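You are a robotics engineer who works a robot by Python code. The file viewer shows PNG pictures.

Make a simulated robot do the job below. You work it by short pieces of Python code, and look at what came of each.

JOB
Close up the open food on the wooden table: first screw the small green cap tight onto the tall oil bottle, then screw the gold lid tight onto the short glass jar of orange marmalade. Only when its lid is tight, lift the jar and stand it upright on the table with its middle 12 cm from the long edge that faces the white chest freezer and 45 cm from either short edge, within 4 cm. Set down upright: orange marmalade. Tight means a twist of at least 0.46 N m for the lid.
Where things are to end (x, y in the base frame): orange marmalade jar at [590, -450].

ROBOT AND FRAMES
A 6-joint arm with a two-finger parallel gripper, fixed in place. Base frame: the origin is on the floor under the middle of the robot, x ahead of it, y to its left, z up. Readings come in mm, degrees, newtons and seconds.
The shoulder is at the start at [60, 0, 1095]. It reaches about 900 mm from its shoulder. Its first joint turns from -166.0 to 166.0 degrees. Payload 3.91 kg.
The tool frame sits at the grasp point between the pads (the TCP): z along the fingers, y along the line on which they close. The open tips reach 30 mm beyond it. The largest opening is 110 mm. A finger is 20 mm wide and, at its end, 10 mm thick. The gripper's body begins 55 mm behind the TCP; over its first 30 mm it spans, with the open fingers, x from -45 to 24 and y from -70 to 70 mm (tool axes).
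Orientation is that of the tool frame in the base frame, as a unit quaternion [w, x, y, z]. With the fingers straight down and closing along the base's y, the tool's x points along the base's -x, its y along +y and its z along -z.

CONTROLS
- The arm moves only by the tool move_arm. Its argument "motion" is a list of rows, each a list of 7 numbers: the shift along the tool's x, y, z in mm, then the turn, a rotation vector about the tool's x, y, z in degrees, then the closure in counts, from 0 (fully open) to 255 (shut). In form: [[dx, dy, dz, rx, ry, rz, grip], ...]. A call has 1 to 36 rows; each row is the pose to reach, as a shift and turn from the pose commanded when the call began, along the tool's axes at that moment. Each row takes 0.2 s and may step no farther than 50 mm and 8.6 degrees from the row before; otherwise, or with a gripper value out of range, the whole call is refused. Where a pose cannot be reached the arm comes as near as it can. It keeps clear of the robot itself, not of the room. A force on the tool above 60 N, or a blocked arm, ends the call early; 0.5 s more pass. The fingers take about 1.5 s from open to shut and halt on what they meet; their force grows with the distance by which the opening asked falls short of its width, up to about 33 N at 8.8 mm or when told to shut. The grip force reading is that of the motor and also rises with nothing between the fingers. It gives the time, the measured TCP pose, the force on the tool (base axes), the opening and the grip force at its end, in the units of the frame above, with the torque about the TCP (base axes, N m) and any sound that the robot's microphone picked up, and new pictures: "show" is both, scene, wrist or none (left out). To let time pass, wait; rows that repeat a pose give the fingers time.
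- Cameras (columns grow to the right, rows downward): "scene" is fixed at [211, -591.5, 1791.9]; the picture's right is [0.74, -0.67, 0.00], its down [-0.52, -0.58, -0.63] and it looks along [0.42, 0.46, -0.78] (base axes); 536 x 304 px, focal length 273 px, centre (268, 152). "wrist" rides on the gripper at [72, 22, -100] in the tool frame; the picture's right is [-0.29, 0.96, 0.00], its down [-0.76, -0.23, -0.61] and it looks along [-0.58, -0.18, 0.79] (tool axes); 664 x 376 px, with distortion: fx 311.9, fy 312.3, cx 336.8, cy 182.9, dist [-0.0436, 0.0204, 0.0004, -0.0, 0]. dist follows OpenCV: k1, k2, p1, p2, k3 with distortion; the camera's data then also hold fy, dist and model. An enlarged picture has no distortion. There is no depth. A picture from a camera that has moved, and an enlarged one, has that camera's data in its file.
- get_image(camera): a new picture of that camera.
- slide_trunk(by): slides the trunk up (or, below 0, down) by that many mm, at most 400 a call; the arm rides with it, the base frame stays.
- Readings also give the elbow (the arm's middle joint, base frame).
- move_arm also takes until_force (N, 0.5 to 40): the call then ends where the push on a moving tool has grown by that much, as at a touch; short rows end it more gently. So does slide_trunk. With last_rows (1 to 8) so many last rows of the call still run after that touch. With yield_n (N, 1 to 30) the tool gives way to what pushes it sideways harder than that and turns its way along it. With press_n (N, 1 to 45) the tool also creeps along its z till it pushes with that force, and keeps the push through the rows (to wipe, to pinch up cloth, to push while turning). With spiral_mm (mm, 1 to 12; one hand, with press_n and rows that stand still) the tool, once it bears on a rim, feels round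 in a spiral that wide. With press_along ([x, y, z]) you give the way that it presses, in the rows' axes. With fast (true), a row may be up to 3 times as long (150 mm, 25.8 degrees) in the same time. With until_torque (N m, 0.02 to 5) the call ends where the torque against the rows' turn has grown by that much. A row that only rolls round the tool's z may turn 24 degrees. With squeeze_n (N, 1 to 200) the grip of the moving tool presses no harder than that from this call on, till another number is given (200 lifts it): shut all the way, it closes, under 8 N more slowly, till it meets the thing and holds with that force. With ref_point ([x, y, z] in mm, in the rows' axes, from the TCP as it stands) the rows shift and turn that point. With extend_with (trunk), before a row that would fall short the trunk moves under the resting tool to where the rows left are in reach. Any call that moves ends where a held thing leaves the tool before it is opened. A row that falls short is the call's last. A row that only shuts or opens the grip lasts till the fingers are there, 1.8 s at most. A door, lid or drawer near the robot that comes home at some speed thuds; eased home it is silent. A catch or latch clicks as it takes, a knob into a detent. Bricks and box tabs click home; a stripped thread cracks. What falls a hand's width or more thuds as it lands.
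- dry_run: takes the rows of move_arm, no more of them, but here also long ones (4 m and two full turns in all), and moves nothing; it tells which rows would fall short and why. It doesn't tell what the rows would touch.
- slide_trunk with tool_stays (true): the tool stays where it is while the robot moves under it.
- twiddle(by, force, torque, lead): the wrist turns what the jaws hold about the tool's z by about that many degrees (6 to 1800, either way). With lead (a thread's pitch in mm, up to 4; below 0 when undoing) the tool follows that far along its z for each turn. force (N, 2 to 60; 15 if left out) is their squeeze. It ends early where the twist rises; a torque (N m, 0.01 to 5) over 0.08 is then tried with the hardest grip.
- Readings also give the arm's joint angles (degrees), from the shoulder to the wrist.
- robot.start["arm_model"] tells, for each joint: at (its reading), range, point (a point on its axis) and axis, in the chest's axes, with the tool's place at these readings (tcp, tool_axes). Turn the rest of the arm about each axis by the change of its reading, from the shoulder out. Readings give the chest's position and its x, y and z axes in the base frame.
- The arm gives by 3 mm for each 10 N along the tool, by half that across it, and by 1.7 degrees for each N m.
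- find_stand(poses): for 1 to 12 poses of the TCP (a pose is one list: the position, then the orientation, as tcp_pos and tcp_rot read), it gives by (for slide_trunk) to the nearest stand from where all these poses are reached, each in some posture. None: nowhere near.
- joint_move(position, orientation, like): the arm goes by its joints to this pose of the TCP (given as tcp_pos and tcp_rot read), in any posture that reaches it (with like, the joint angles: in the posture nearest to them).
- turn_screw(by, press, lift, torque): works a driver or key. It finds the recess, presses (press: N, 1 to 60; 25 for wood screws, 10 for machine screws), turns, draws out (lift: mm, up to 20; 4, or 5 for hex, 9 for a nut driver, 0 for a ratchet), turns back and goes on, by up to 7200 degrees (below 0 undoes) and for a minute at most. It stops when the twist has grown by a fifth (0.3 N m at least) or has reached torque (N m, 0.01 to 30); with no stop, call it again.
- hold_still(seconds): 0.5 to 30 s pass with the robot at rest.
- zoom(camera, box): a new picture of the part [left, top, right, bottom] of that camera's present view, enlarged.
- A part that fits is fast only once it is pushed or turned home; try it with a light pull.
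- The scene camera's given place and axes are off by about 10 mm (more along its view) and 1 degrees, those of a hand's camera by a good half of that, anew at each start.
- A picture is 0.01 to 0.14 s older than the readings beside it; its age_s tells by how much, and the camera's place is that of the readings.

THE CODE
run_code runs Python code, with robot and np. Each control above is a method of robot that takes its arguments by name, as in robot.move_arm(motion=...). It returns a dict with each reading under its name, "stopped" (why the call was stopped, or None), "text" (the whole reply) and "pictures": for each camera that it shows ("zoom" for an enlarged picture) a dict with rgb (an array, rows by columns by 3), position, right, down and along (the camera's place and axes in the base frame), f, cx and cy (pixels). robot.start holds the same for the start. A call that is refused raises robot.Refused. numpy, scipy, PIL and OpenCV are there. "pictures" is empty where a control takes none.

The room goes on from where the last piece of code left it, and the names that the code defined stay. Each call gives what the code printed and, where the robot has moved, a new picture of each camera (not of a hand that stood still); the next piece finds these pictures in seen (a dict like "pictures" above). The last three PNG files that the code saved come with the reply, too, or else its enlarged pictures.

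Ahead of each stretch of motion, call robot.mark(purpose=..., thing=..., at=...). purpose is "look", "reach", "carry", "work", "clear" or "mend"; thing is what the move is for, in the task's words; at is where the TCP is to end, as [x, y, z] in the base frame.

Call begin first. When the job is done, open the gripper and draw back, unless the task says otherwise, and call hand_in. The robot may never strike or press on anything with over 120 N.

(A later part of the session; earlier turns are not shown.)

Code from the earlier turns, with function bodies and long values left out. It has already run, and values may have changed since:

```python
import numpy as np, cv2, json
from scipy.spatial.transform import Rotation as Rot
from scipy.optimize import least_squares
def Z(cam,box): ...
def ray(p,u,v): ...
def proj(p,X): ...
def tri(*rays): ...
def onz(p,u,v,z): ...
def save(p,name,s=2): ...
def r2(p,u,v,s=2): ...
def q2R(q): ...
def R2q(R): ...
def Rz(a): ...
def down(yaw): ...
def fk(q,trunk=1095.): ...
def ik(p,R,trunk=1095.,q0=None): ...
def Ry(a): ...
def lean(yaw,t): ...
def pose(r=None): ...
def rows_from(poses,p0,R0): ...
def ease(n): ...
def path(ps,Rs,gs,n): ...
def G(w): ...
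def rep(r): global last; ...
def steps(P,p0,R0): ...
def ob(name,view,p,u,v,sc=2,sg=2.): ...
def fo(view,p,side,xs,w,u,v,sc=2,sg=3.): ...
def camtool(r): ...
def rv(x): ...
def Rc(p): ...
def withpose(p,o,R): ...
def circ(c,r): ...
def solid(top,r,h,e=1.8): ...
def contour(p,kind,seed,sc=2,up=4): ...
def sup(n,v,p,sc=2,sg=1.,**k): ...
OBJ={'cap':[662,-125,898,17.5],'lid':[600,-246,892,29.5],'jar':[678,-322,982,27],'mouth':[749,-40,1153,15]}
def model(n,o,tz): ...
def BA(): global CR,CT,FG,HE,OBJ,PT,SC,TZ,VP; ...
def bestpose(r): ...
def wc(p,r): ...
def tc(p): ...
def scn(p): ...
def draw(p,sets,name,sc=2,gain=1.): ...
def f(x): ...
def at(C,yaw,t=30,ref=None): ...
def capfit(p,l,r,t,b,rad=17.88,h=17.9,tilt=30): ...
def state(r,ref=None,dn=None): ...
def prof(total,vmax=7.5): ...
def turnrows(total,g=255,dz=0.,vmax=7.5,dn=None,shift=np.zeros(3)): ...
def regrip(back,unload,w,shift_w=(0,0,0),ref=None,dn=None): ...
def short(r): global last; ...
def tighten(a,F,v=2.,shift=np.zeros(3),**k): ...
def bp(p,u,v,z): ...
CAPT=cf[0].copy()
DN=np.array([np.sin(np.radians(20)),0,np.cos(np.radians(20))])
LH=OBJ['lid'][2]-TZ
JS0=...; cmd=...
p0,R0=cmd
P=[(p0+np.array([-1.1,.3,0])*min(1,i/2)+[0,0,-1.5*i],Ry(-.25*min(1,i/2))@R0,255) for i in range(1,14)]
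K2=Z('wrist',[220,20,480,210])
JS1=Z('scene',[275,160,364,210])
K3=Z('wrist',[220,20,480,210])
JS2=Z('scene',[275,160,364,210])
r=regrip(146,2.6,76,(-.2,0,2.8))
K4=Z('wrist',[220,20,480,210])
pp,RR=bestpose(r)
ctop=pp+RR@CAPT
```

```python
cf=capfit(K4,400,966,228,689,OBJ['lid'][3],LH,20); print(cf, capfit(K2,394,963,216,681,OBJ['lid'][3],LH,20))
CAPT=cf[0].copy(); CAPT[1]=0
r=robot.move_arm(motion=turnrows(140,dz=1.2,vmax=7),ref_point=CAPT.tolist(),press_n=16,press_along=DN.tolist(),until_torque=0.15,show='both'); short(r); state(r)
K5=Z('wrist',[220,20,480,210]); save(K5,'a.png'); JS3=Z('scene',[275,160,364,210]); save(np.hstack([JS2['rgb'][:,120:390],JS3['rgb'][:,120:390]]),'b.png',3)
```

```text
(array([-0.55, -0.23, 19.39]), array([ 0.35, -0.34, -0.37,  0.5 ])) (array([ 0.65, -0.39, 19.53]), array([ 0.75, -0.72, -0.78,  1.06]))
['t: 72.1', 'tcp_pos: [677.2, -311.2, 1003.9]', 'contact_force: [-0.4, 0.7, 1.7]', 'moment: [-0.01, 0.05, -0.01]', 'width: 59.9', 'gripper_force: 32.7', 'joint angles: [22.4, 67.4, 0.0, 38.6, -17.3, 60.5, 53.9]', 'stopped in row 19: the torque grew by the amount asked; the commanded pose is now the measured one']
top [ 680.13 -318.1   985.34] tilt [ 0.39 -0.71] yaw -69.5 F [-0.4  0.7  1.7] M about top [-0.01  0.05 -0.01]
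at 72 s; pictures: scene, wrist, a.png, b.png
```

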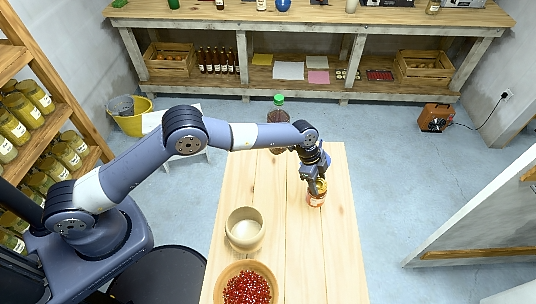

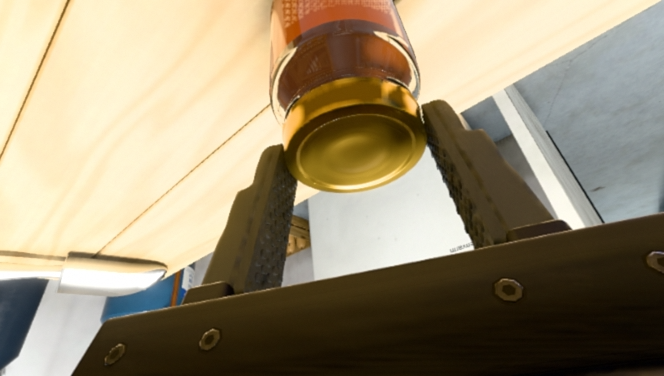

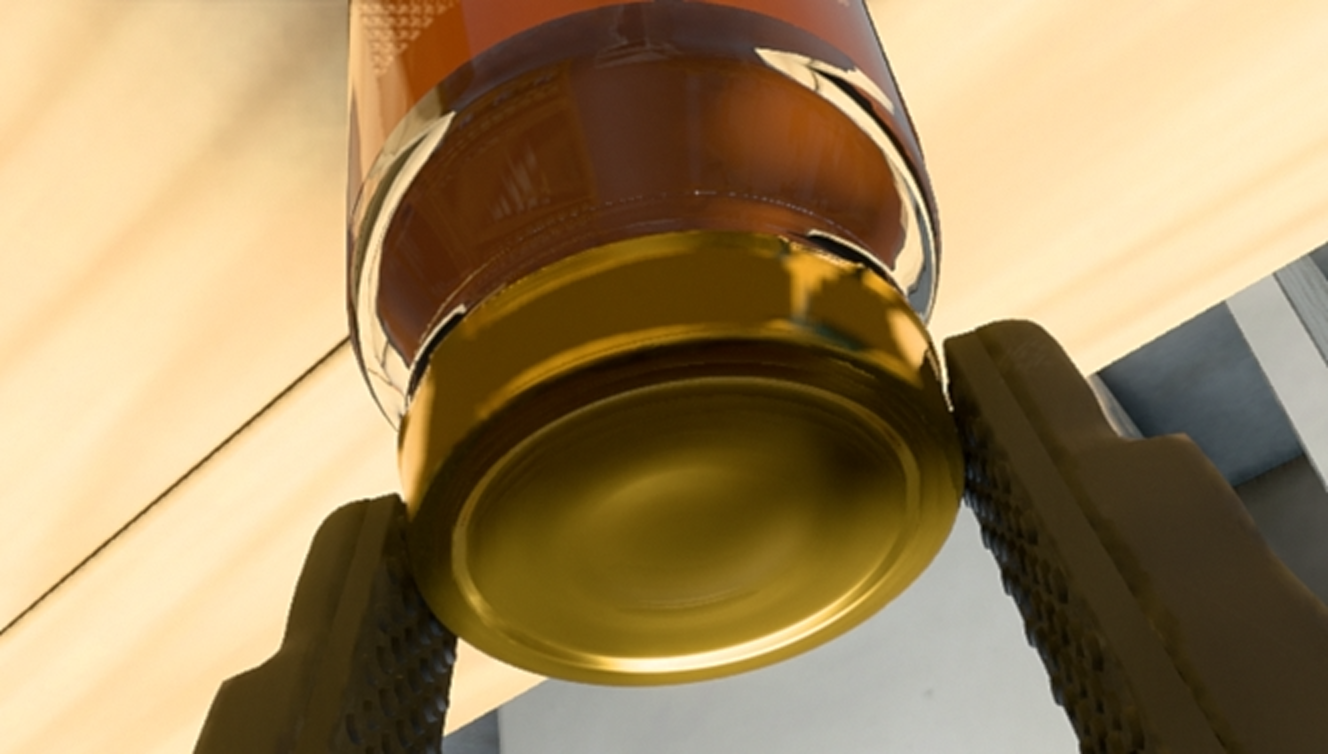

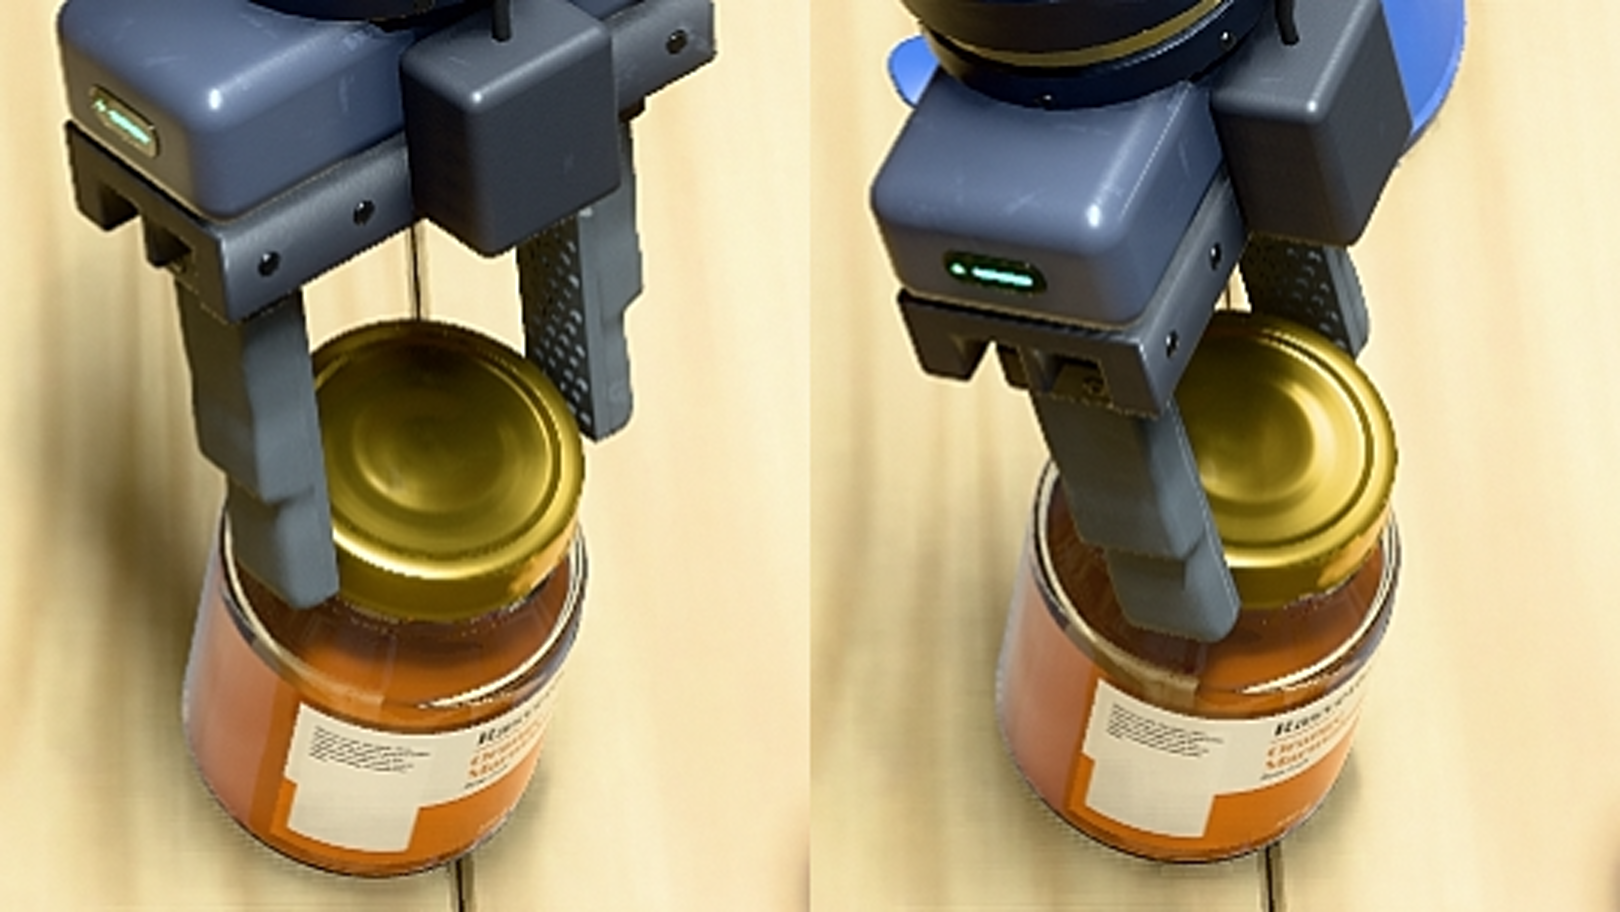

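```python
R=pose()[1]; axw=Rz(-27)@[0,1,0]
rows=[[float(x) for x in np.r_[0,0,0,R.T@axw*a,255]] for a in (.3,.6,.9,1.1,1.2,1.2,1.2)]
r=robot.move_arm(motion=rows,ref_point=CAPT.tolist(),press_n=44,press_along=DN.tolist(),show='both'); short(r); state(r)
K6=Z('wrist',[220,20,480,210]); save(K6,'a.png'); JS4=Z('scene',[275,160,364,210]); save(np.hstack([JS3['rgb'][:,120:390],JS4['rgb'][:,120:390]]),'b.png',3)
```

```text
['t: 73.8', 'tcp_pos: [677.6, -312.6, 997.4]', 'contact_force: [-3.2, 0.6, 37.3]', 'mean force: [-3.15, 1.54, 37.65]', 'moment: [-0.2, -0.02, -0.14]', 'width: 60.2', 'gripper_force: 33.0', 'joint angles: [22.3, 68.5, 0.0, 38.1, -17.9, 59.8, 54.7]']
top [ 680.68 -320.2   979.02] tilt [ 0.79 -1.21] yaw -69.8 F [-3.2  0.6 37.3] M about top [ 0.05  0.02 -0.12]
at 74 s; pictures: scene, wrist, a.png, b.png
```

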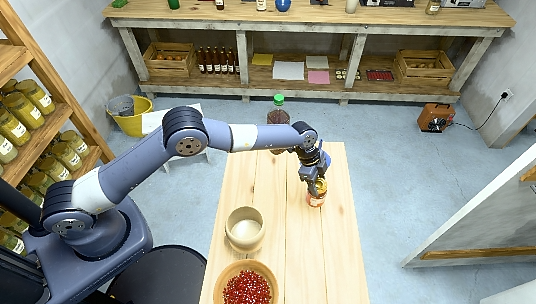

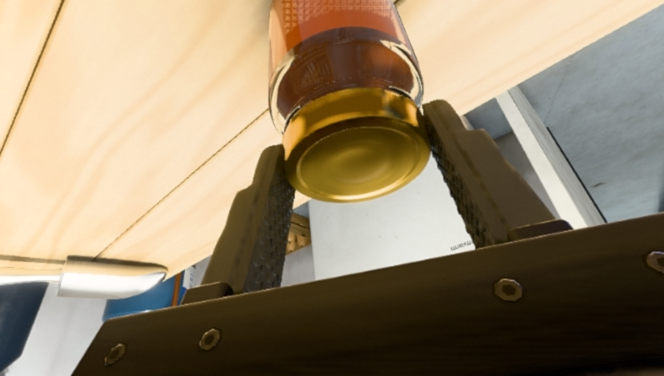

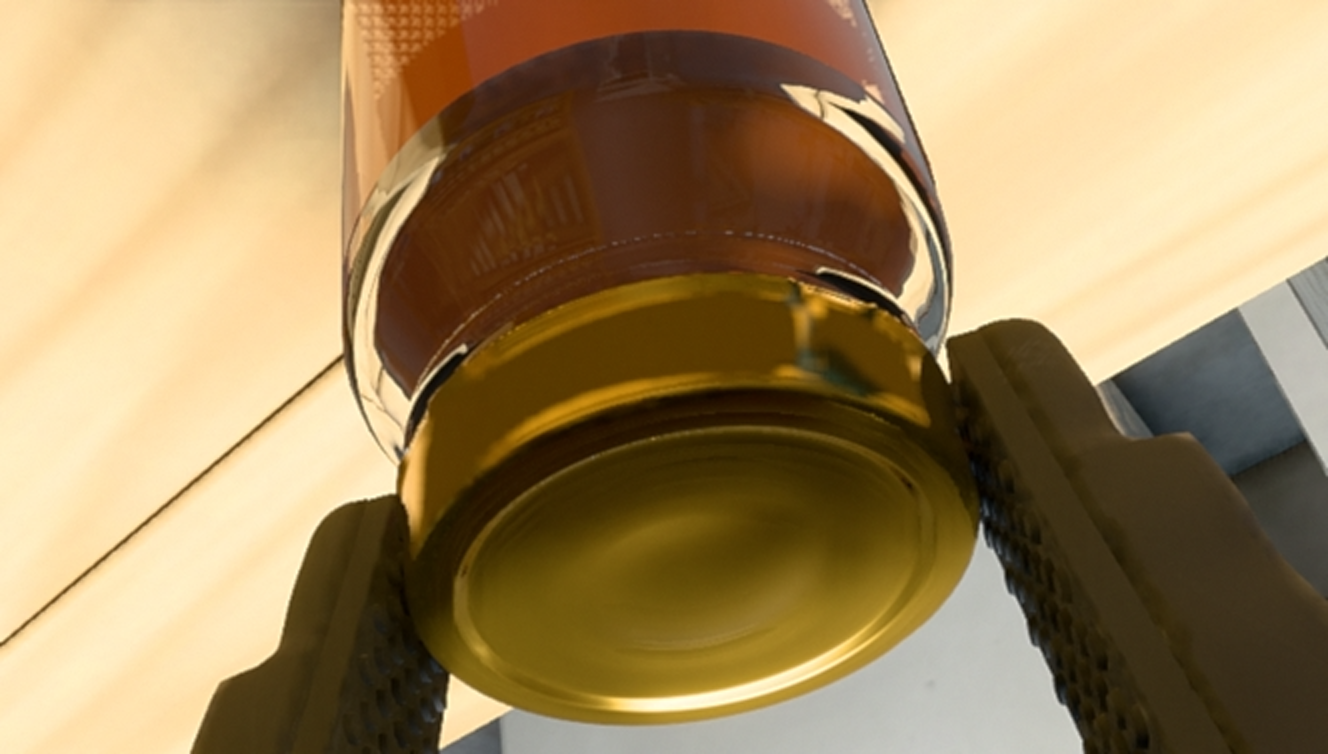

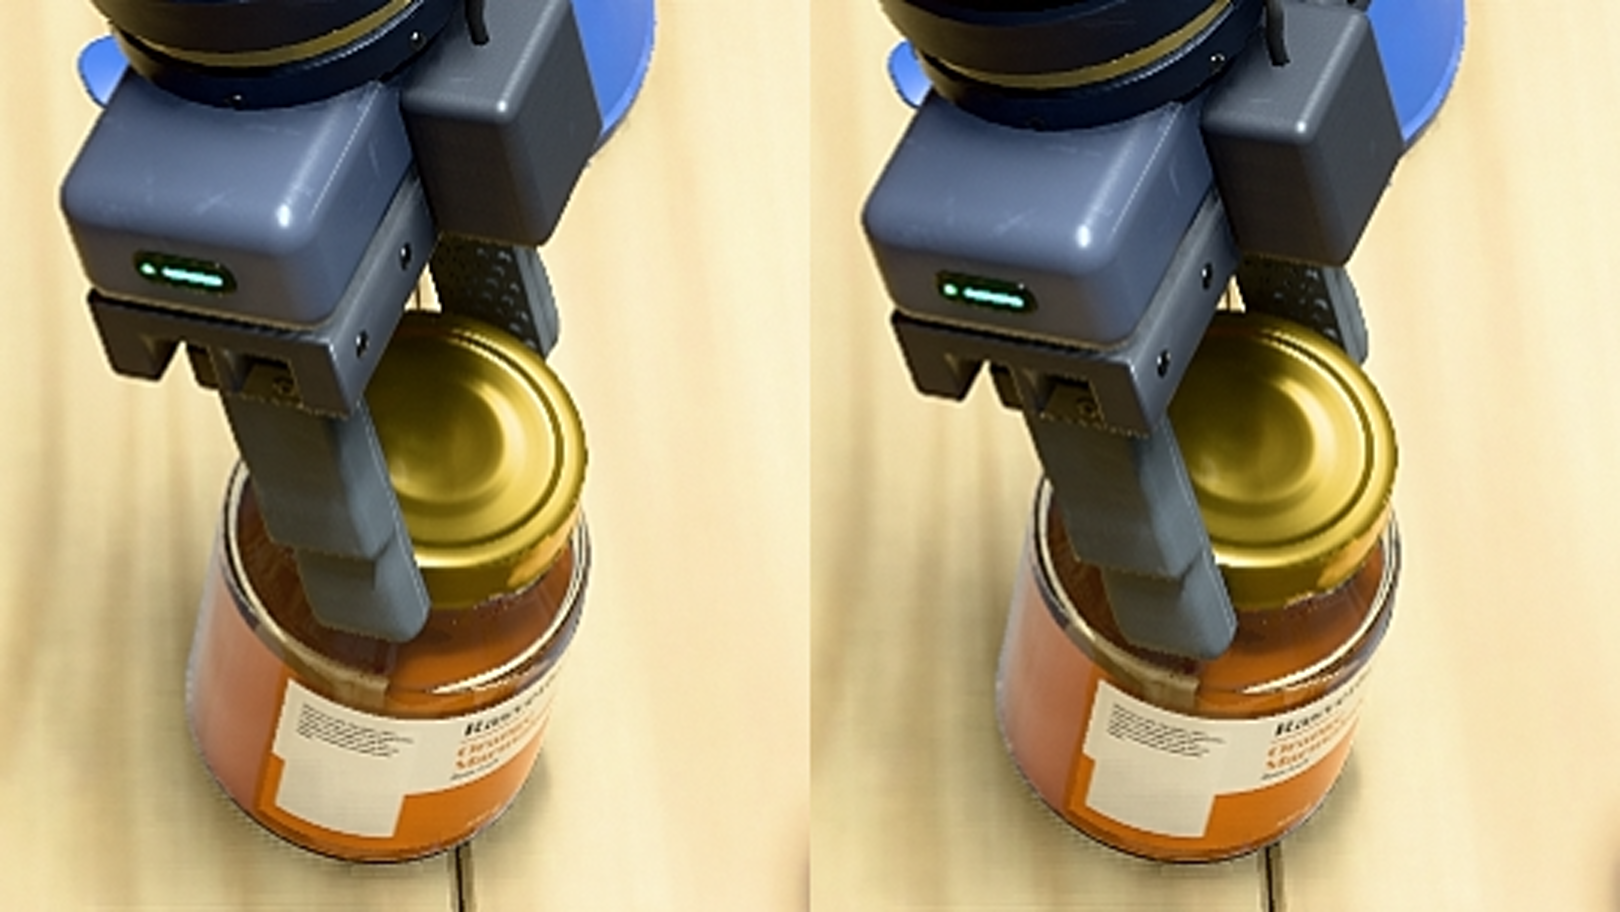

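```python
cf=capfit(K6,397,979,273,725,OBJ['lid'][3],LH,21.3); print(cf)
CAPT=cf[0].copy(); CAPT[1]=0
r=tighten(10,33)
K7=Z('wrist',[220,20,480,210]); save(K7,'a.png'); JS5=Z('scene',[275,160,364,210]); save(np.hstack([JS4['rgb'][:,120:390],JS5['rgb'][:,120:390]]),'b.png',3)
```

```text
(array([-2.58, -0.47, 13.91]), array([ 0.68, -0.64, -0.73,  1.01]))
['t: 75.5', 'tcp_pos: [678.3, -312.0, 995.5]', 'contact_force: [-4.1, 0.0, 31.0]', 'moment: [0.04, -0.16, 0.25]', 'width: 59.6', 'gripper_force: 32.0', 'joint angles: [21.7, 70.7, 0.0, 33.8, -19.1, 64.9, 63.6]']
top [ 680.84 -318.84  983.01] tilt [ 0.47 -0.86] yaw -78.7 F [-4.1  0.  31. ] M about top [ 0.26 -0.16  0.28]
at 75 s; pictures: scene, wrist, a.png, b.png
```

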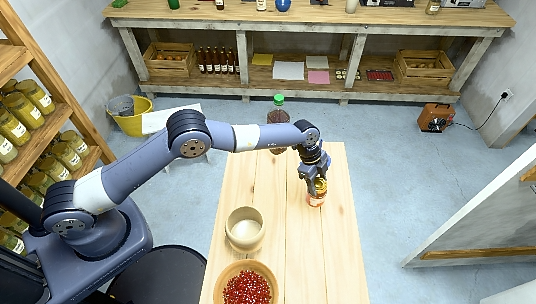

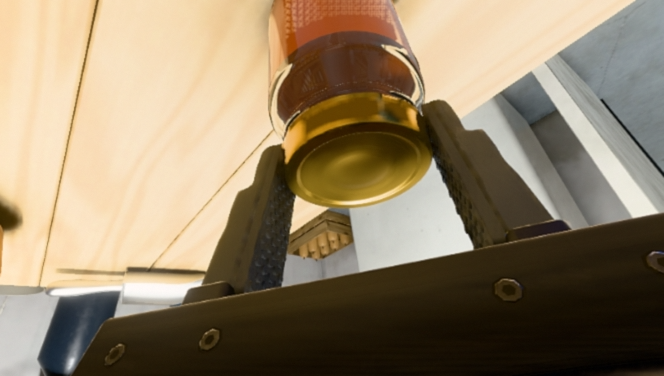

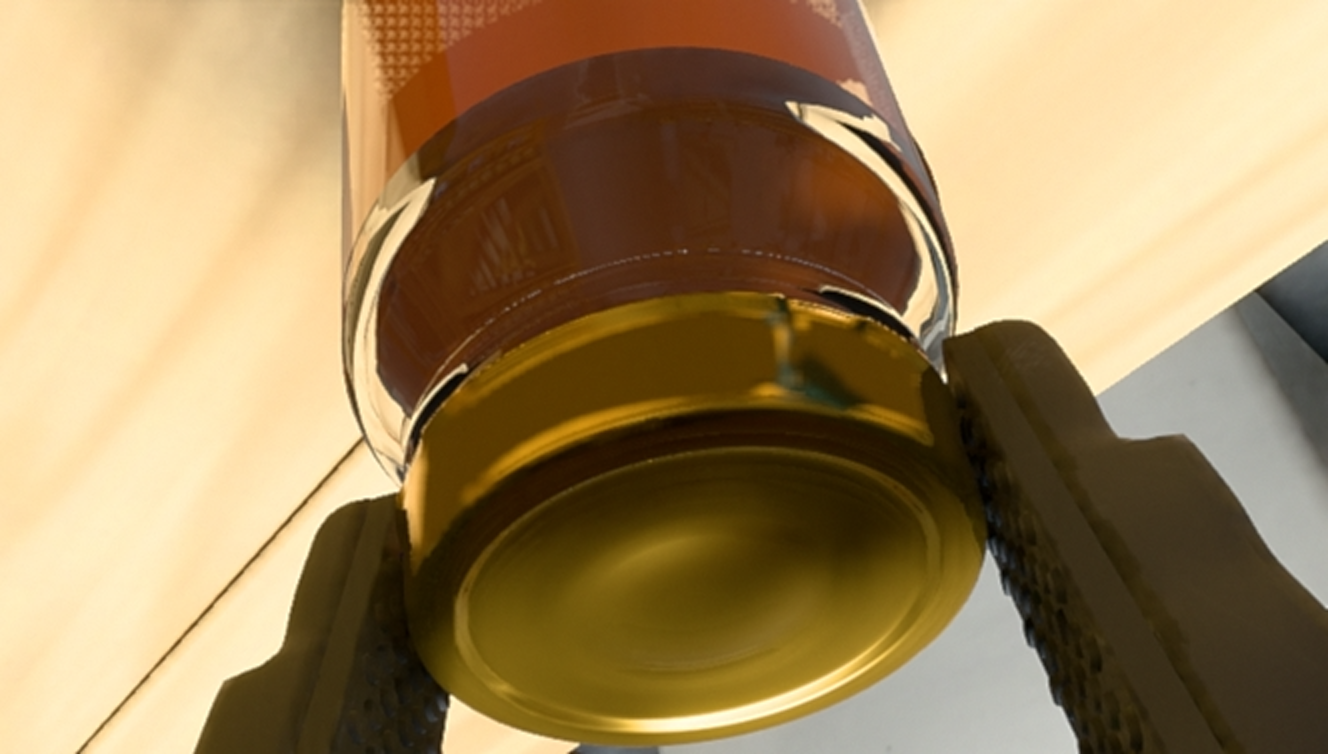

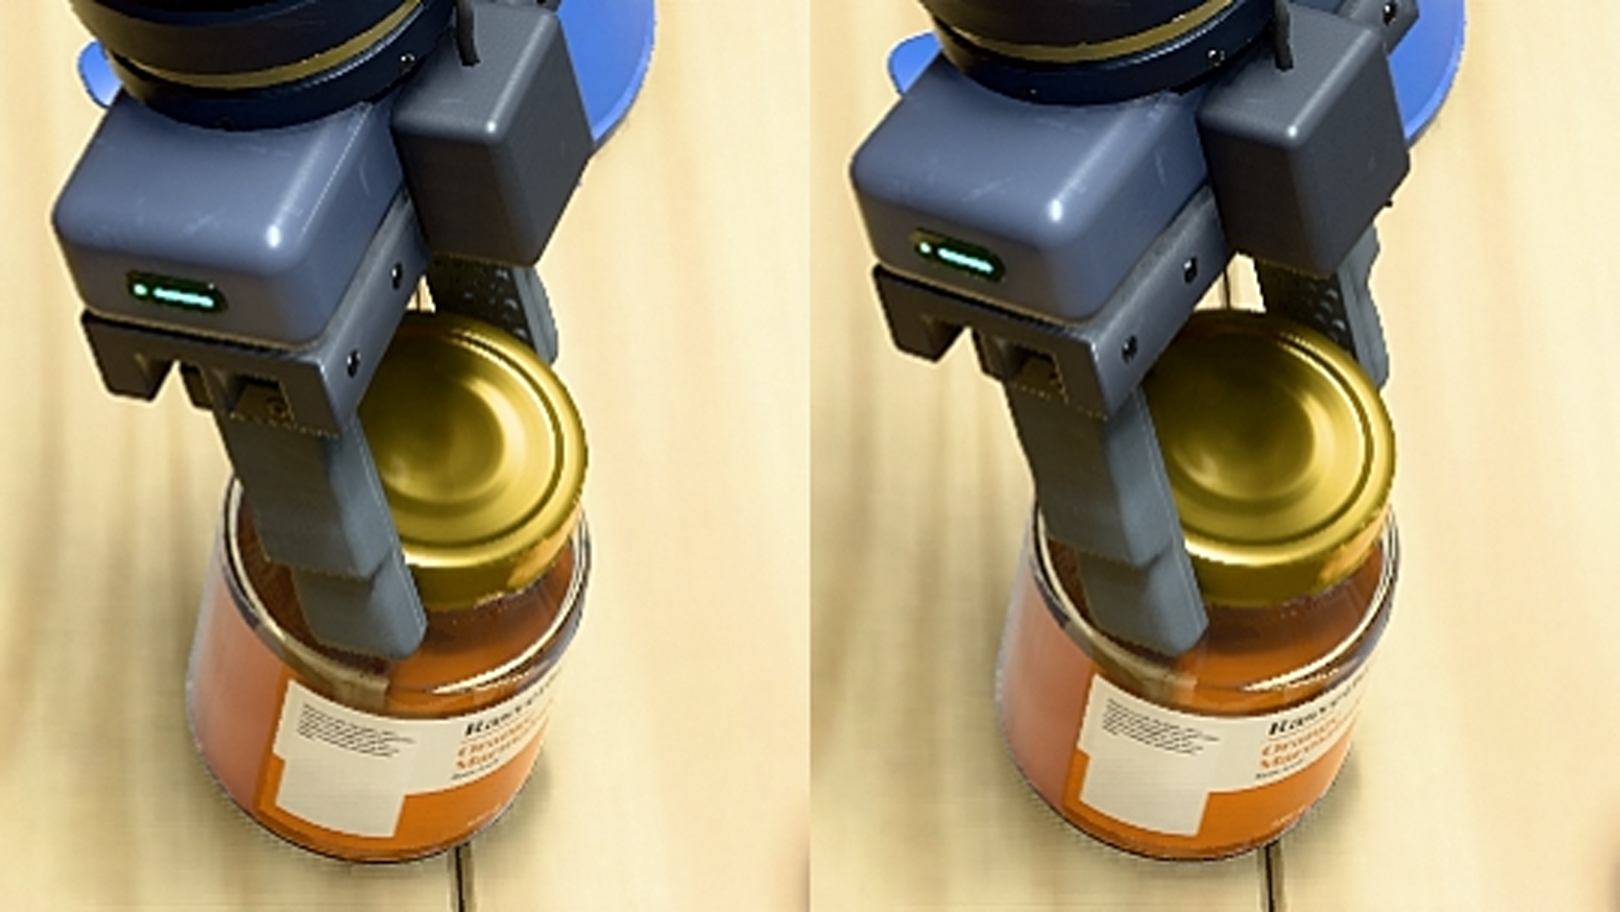

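```python
EDGE=np.array([10.,0,30.])
robot.mark(purpose='work',thing='gold lid',at=at([680,-318,985.3],-14,20,EDGE)[0].tolist())
r=robot.move_arm(motion=[[0,0,0,0,0,0,255]]*4,press_n=2,press_along=DN.tolist(),show='wrist'); short(r); state(r)
if abs(r['contact_force'][2])<7:
    r=robot.move_arm(motion=[[0,0,0,0,0,0,G(76)]],show='both'); short(r); state(r); rL=r
K8=Z('wrist',[220,20,480,230]); save(K8,'a.png'); JS6=Z('scene',[275,160,364,210]); save(np.hstack([JS5['rgb'][:,120:390],JS6['rgb'][:,120:390]]),'b.png',3)
```

```text
['t: 76.5', 'tcp_pos: [681.1, -311.9, 996.0]', 'contact_force: [0.3, 0.4, 3.7]', 'mean force: [-0.24, 1.28, 12.16]', 'moment: [-0.07, -0.27, 0.06]', 'width: 59.6', 'gripper_force: 31.5', 'joint angles: [21.8, 70.6, 0.0, 33.4, -18.8, 65.8, 63.7]']
top [ 682.28 -319.14  982.45] tilt [-0.02 -0.45] yaw -79.2 F [0.3 0.4 3.7] M about top [-0.05 -0.26  0.06]
['t: 77.8', 'tcp_pos: [679.7, -312.8, 991.7]', 'contact_force: [-0.6, -0.2, -0.5]', 'mean force: [0.4, 0.18, 0.53]', 'moment: [-0.02, 0.0, -0.02]', 'width: 75.7', 'gripper_force: 0.0', 'joint angles: [21.9, 71.2, 0.0, 32.7, -18.5, 66.5, 63.4]']
top [ 681.46 -320.28  979.67] tilt [-0.44 -0.04] yaw -79.3 F [-0.6 -0.2 -0.5] M about top [-0.02 -0.01 -0.02]
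at 78 s; pictures: scene, wrist, a.png, b.png
```

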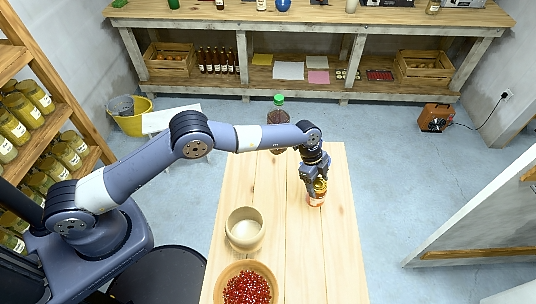

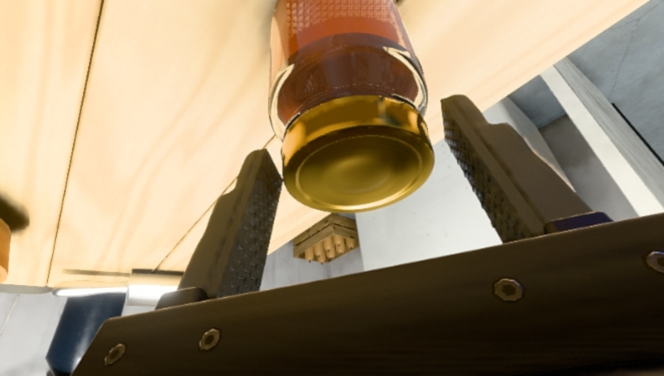

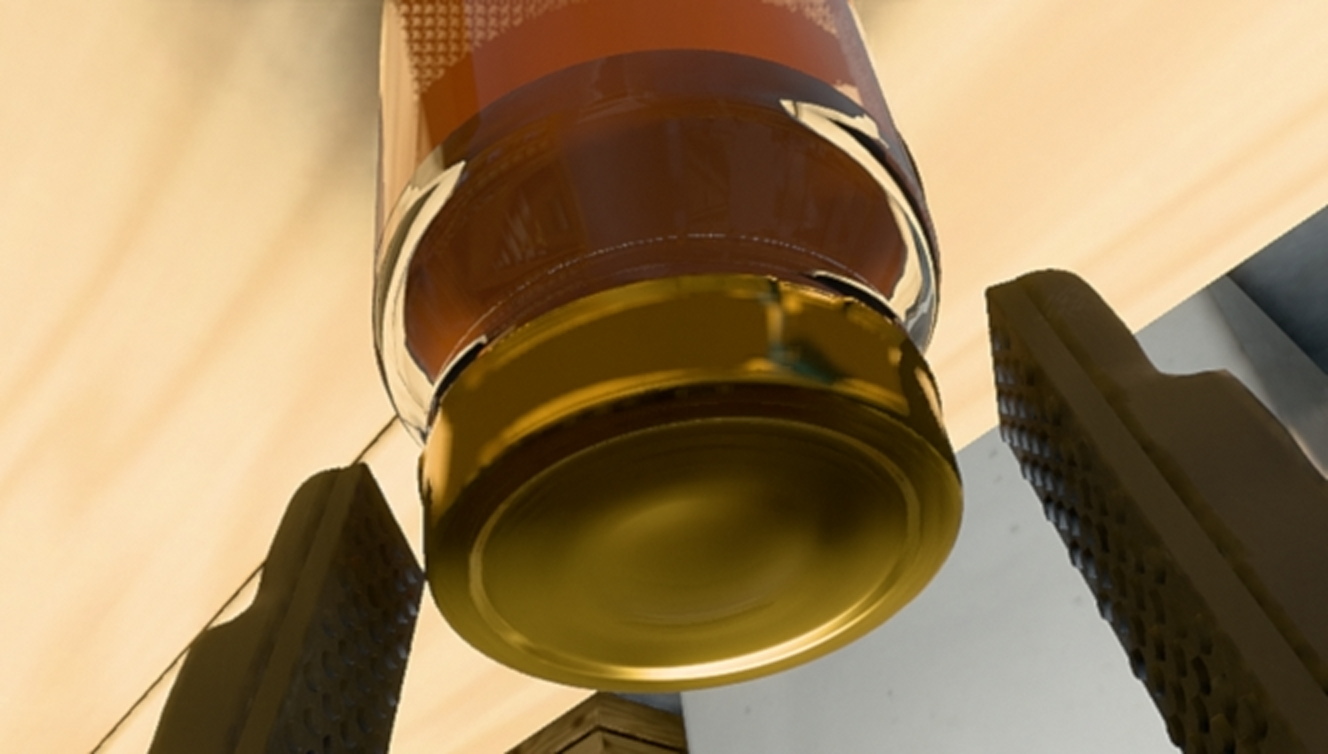

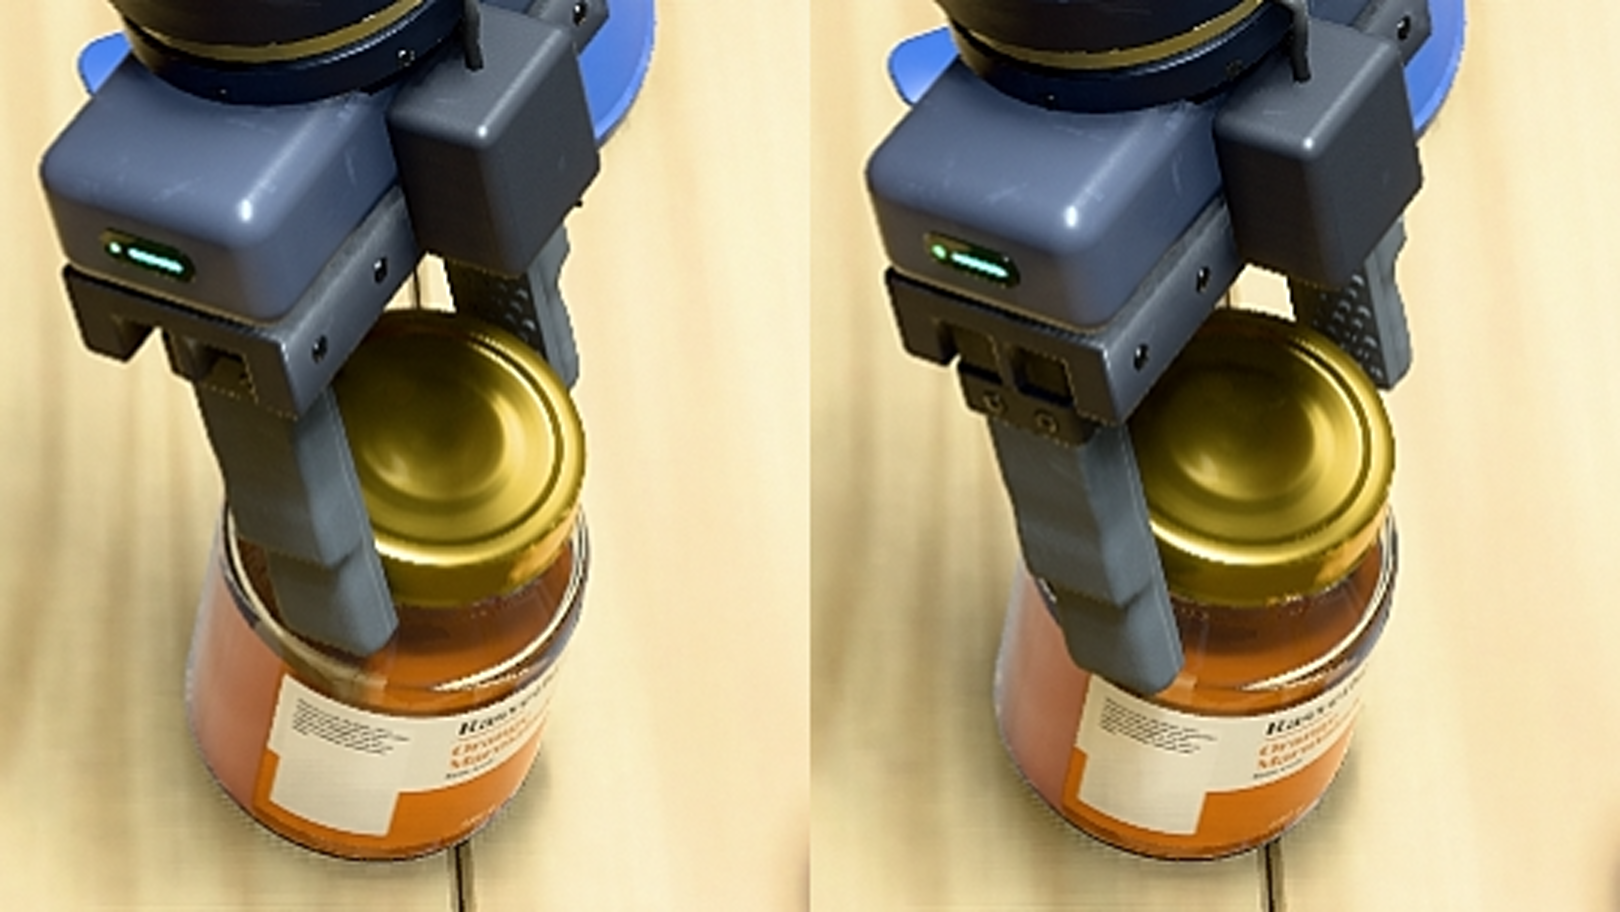

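```python
def lidfit(p,r,l,rr,t,b):
    def f(x):
        uv=(proj(wc(p,r),solid(x,OBJ['lid'][3],LH))+.5)*2-.5
        return [uv[:,0].min()-l,uv[:,0].max()-rr,uv[:,1].min()-t,uv[:,1].max()-b]
    q=least_squares(f,[680,-318,985.]); return q.x,q.fun
LT,e=lidfit(K8,rL,417,964,275,694); print(LT,e)
p0,R0=bestpose(rL)
Y0=-12
W=[at(LT+[0,0,5],-58,20,EDGE),at(LT+[-.5,.3,8],-40,20,EDGE),at(LT+[-.5,.3,6],Y0,20,EDGE)]
P=path([p0]+[w[0] for w in W],[R0]+[w[1] for w in W],[G(76),G(76),G(60),G(47)],14); print(steps(P,p0,R0))
if np.linalg.norm(LT-[680,-318,985.3])<3:
    r=robot.move_arm(motion=rows_from(P,p0,R0),show='both'); short(r); CAPT=EDGE.copy(); state(r); cmd=W[-1]; rM=r
    K9=Z('wrist',[220,0,480,190]); pp,RR=bestpose(r)
    draw(wc(K9,r),[(circ(LT-[0,0,LH],30.1),(255,0,0)),(circ(LT-[0,0,.6],29.6),(255,0,0))],'a.png')
```

```text
[ 680.6  -318.7   985.85] [ 0.75 -0.76 -0.87  1.21]
(np.float64(8.4), np.float64(7.2))
['t: 80.8', 'tcp_pos: [679.4, -316.7, 1022.9]', 'contact_force: [0.0, 0.6, 0.6]', 'moment: [0.01, -0.01, 0.02]', 'width: 49.2', 'gripper_force: 0.1', 'joint angles: [28.8, 63.7, 0.0, 42.1, 6.8, 55.4, -19.4]']
top [ 680.43 -318.4   992.2 ] tilt [-0.23  0.1 ] yaw -12.3 F [0.  0.6 0.6] M about top [-0.01 -0.01  0.02]
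at 81 s; pictures: scene, wrist, a.png
```

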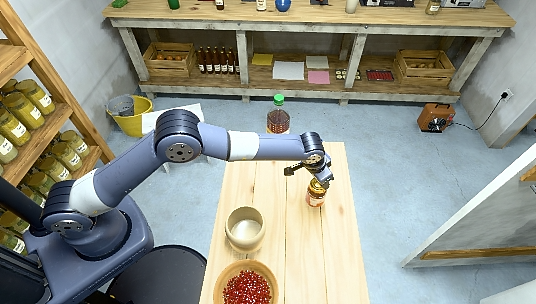

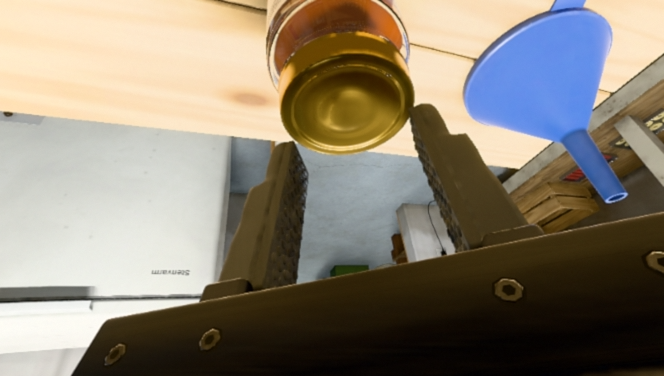

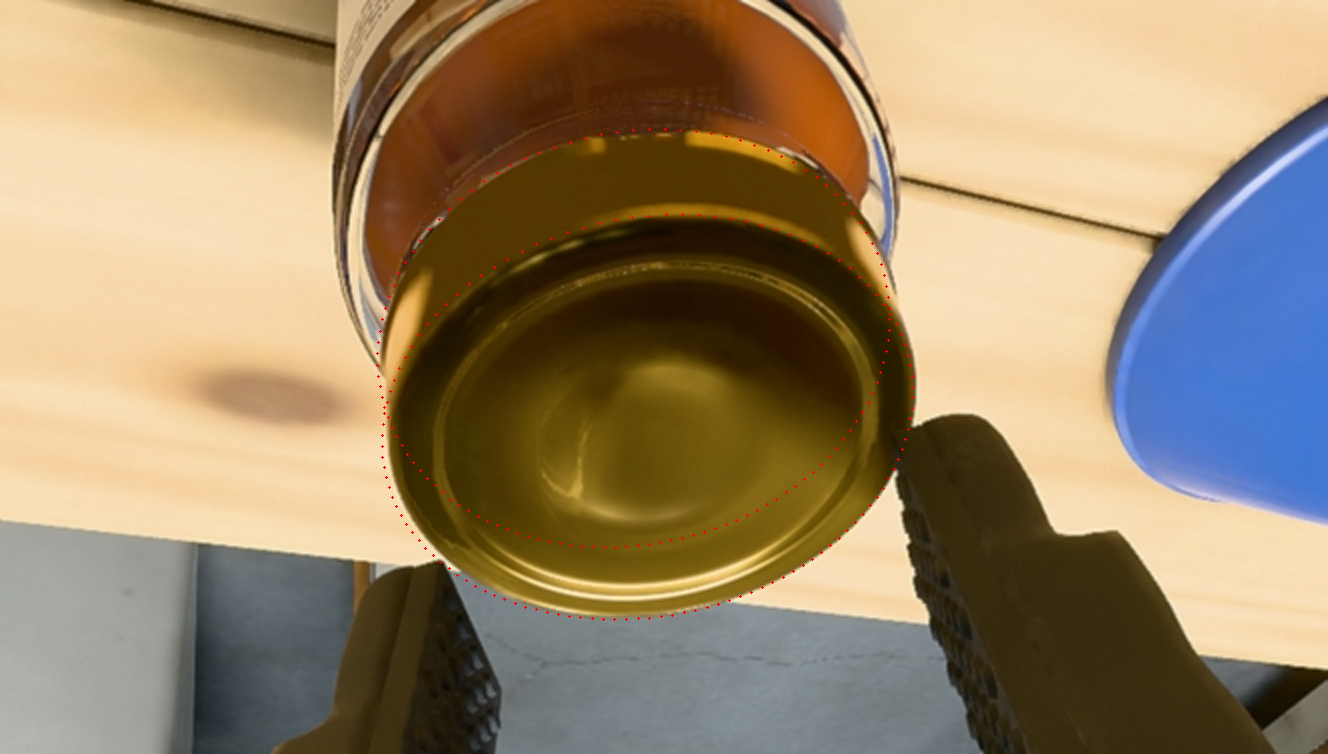

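```python
GW=G(47)
p0,R0=cmd
P=[(p0+np.array([-.3,.5,-7.])*u,R0,GW) for u in (.3,.65,.9,1)]
r=robot.move_arm(motion=rows_from(P,p0,R0),show='wrist'); short(r); state(r)
R=pose()[1]; axw=Rz(-27)@[0,1,0]
rows=[[float(x) for x in np.r_[0,0,0,R.T@axw*a,GW]] for a in (.3,.6,.9,1.1,1.2,1.2)]
r=robot.move_arm(motion=rows,ref_point=EDGE.tolist(),press_n=42,press_along=DN.tolist(),show='both'); short(r); state(r)
K10=Z('wrist',[220,0,480,190]); save(K10,'a.png'); JS7=Z('scene',[275,160,364,210]); save(np.hstack([JS6['rgb'][:,120:390],JS7['rgb'][:,120:390]]),'b.png',3)
```

```text
['t: 81.8', 'tcp_pos: [678.5, -317.4, 1018.7]', 'contact_force: [-0.9, 0.9, 4.2]', 'moment: [0.04, -0.01, 0.03]', 'width: 49.2', 'gripper_force: 0.0', 'joint angles: [28.8, 63.9, 0.0, 42.9, 6.9, 54.3, -19.5]']
top [ 679.97 -317.7   986.86] tilt [-0.16  0.1 ] yaw -12.3 F [-0.9  0.9  4.2] M about top [ 0.01 -0.04  0.03]
['t: 83.2', 'tcp_pos: [677.9, -317.9, 1018.2]', 'contact_force: [-2.6, 2.2, 41.2]', 'moment: [0.1, 0.03, 0.0]', 'width: 49.2', 'gripper_force: 0.2', 'joint angles: [28.8, 64.8, 0.0, 41.5, 6.9, 54.9, -19.5]']
top [ 679.67 -317.21  985.81] tilt [-0.14  0.14] yaw -12.3 F [-2.6  2.2 41.2] M about top [ 0.03 -0.02 -0.  ]
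at 83 s; pictures: scene, wrist, a.png, b.png
```

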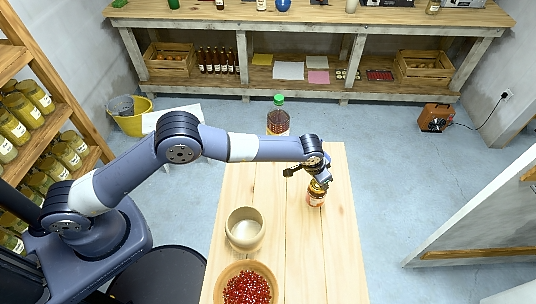

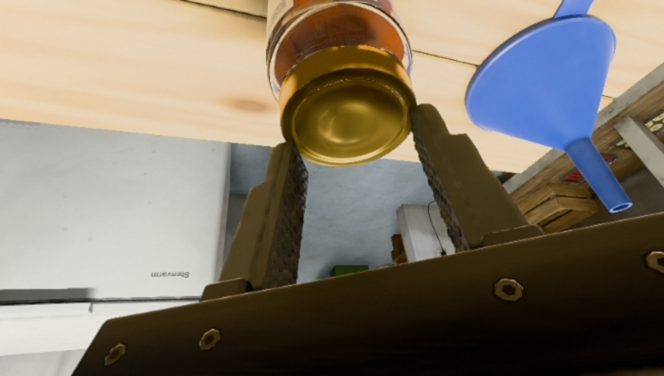

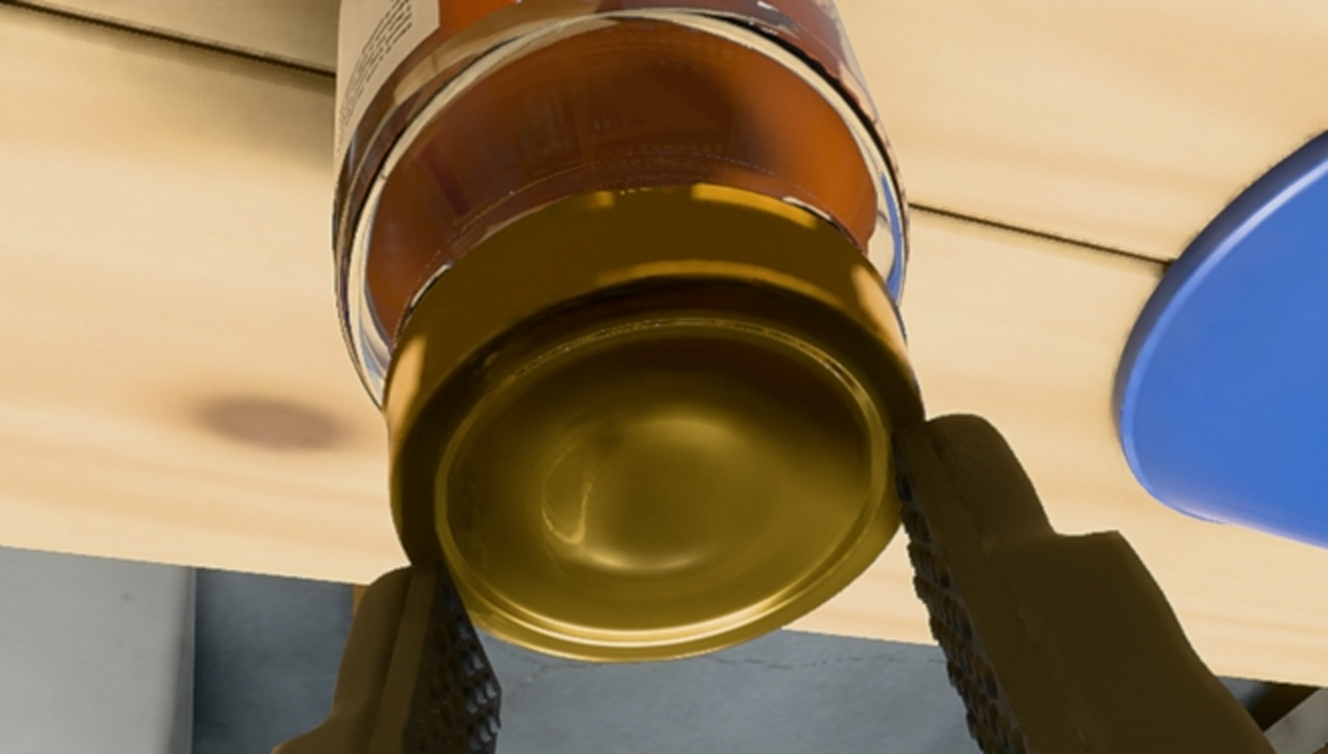

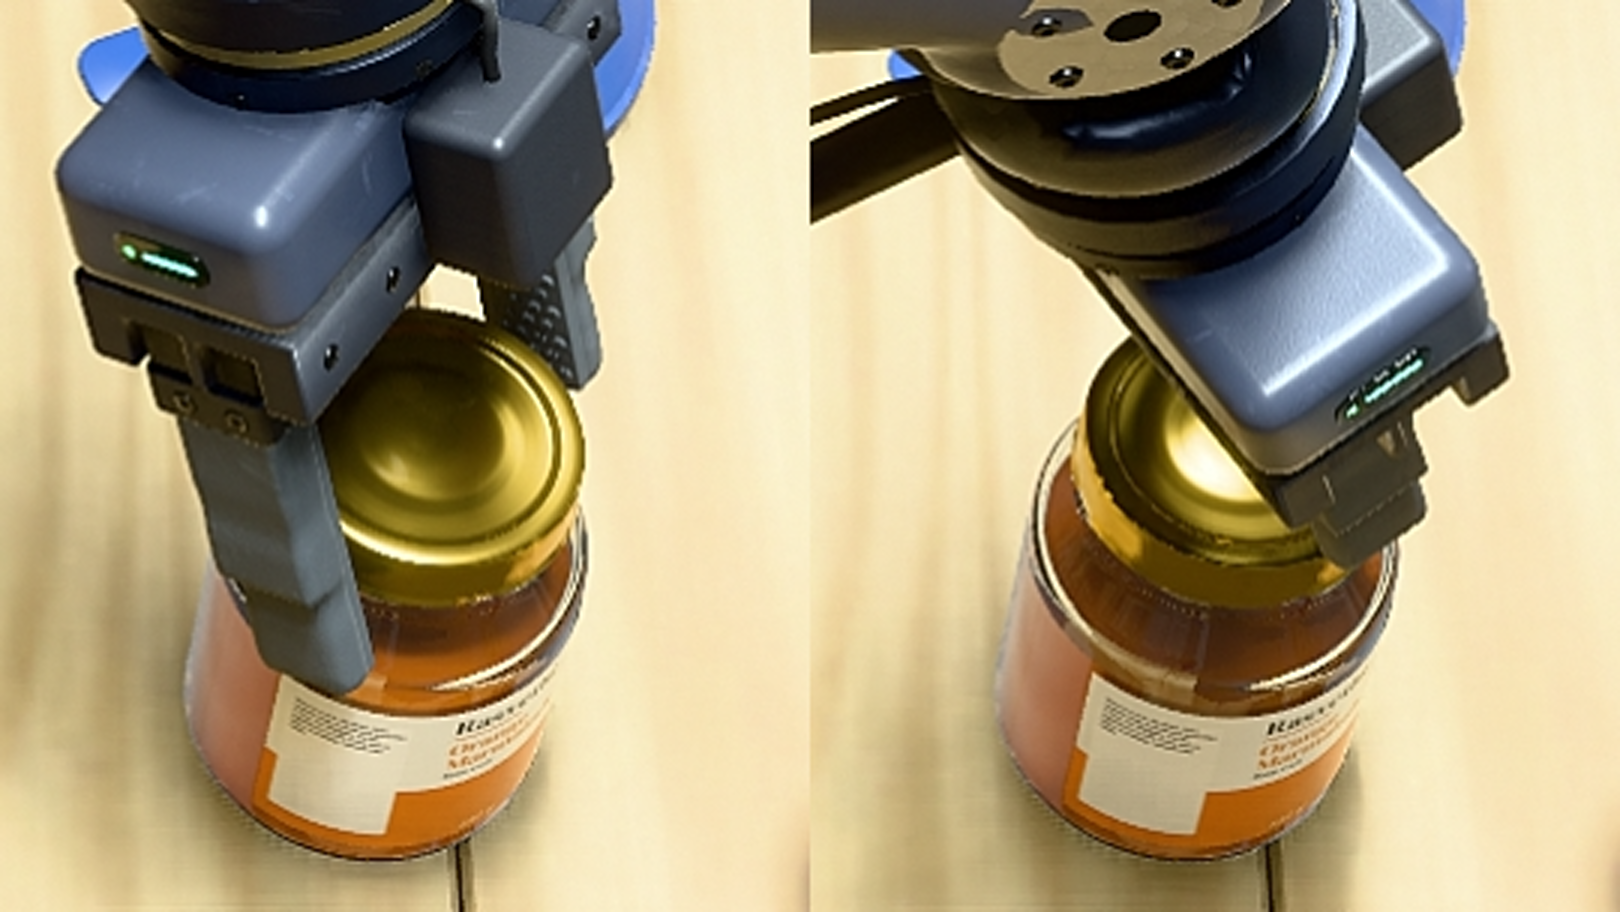

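```python
def plain(dz,a,shift=(0,0,0),rot=(0,0,0),n1=3,v=2.):
    R=pose()[1]; sh=R.T@(np.array(shift,float)+[0,0,-dz]); ro=Rot.from_rotvec(R.T@np.array(rot,float),degrees=True); ax=R.T@[0,0,-1.]
    rows=[]
    if n1: rows=[np.r_[sh*u,ro.as_rotvec(degrees=True)*u,GW] for u in np.arange(1,n1+1)/n1]
    if a: rows+=[np.r_[sh,(Rot.from_rotvec(ax*b,degrees=True)*ro).as_rotvec(degrees=True),GW] for b in prof(a,v)]
    r=robot.move_arm(motion=[[float(x) for x in q] for q in rows],ref_point=EDGE.tolist(),show='both'); short(r); state(r); return r
r=plain(4,12,(-.6,.5,0),axw*.3)
K11=Z('wrist',[220,0,480,190]); save(K11,'a.png'); JS8=Z('scene',[275,160,364,210]); save(np.hstack([JS7['rgb'][:,120:390],JS8['rgb'][:,120:390]]),'b.png',3)
```

```text
['t: 85.7', 'tcp_pos: [678.0, -317.5, 1018.1]', 'contact_force: [-0.5, 3.1, 45.8]', 'moment: [-0.03, 0.02, 0.58]', 'width: 49.2', 'gripper_force: 0.0', 'joint angles: [27.7, 64.3, 0.0, 42.6, 2.1, 53.4, -5.5]']
top [ 678.9  -317.76  985.5 ] tilt [-0.06  0.12] yaw -23.0 F [-0.5  3.1 45.8] M about top [-0.12  0.04  0.58]
at 86 s; pictures: scene, wrist, a.png, b.png
```

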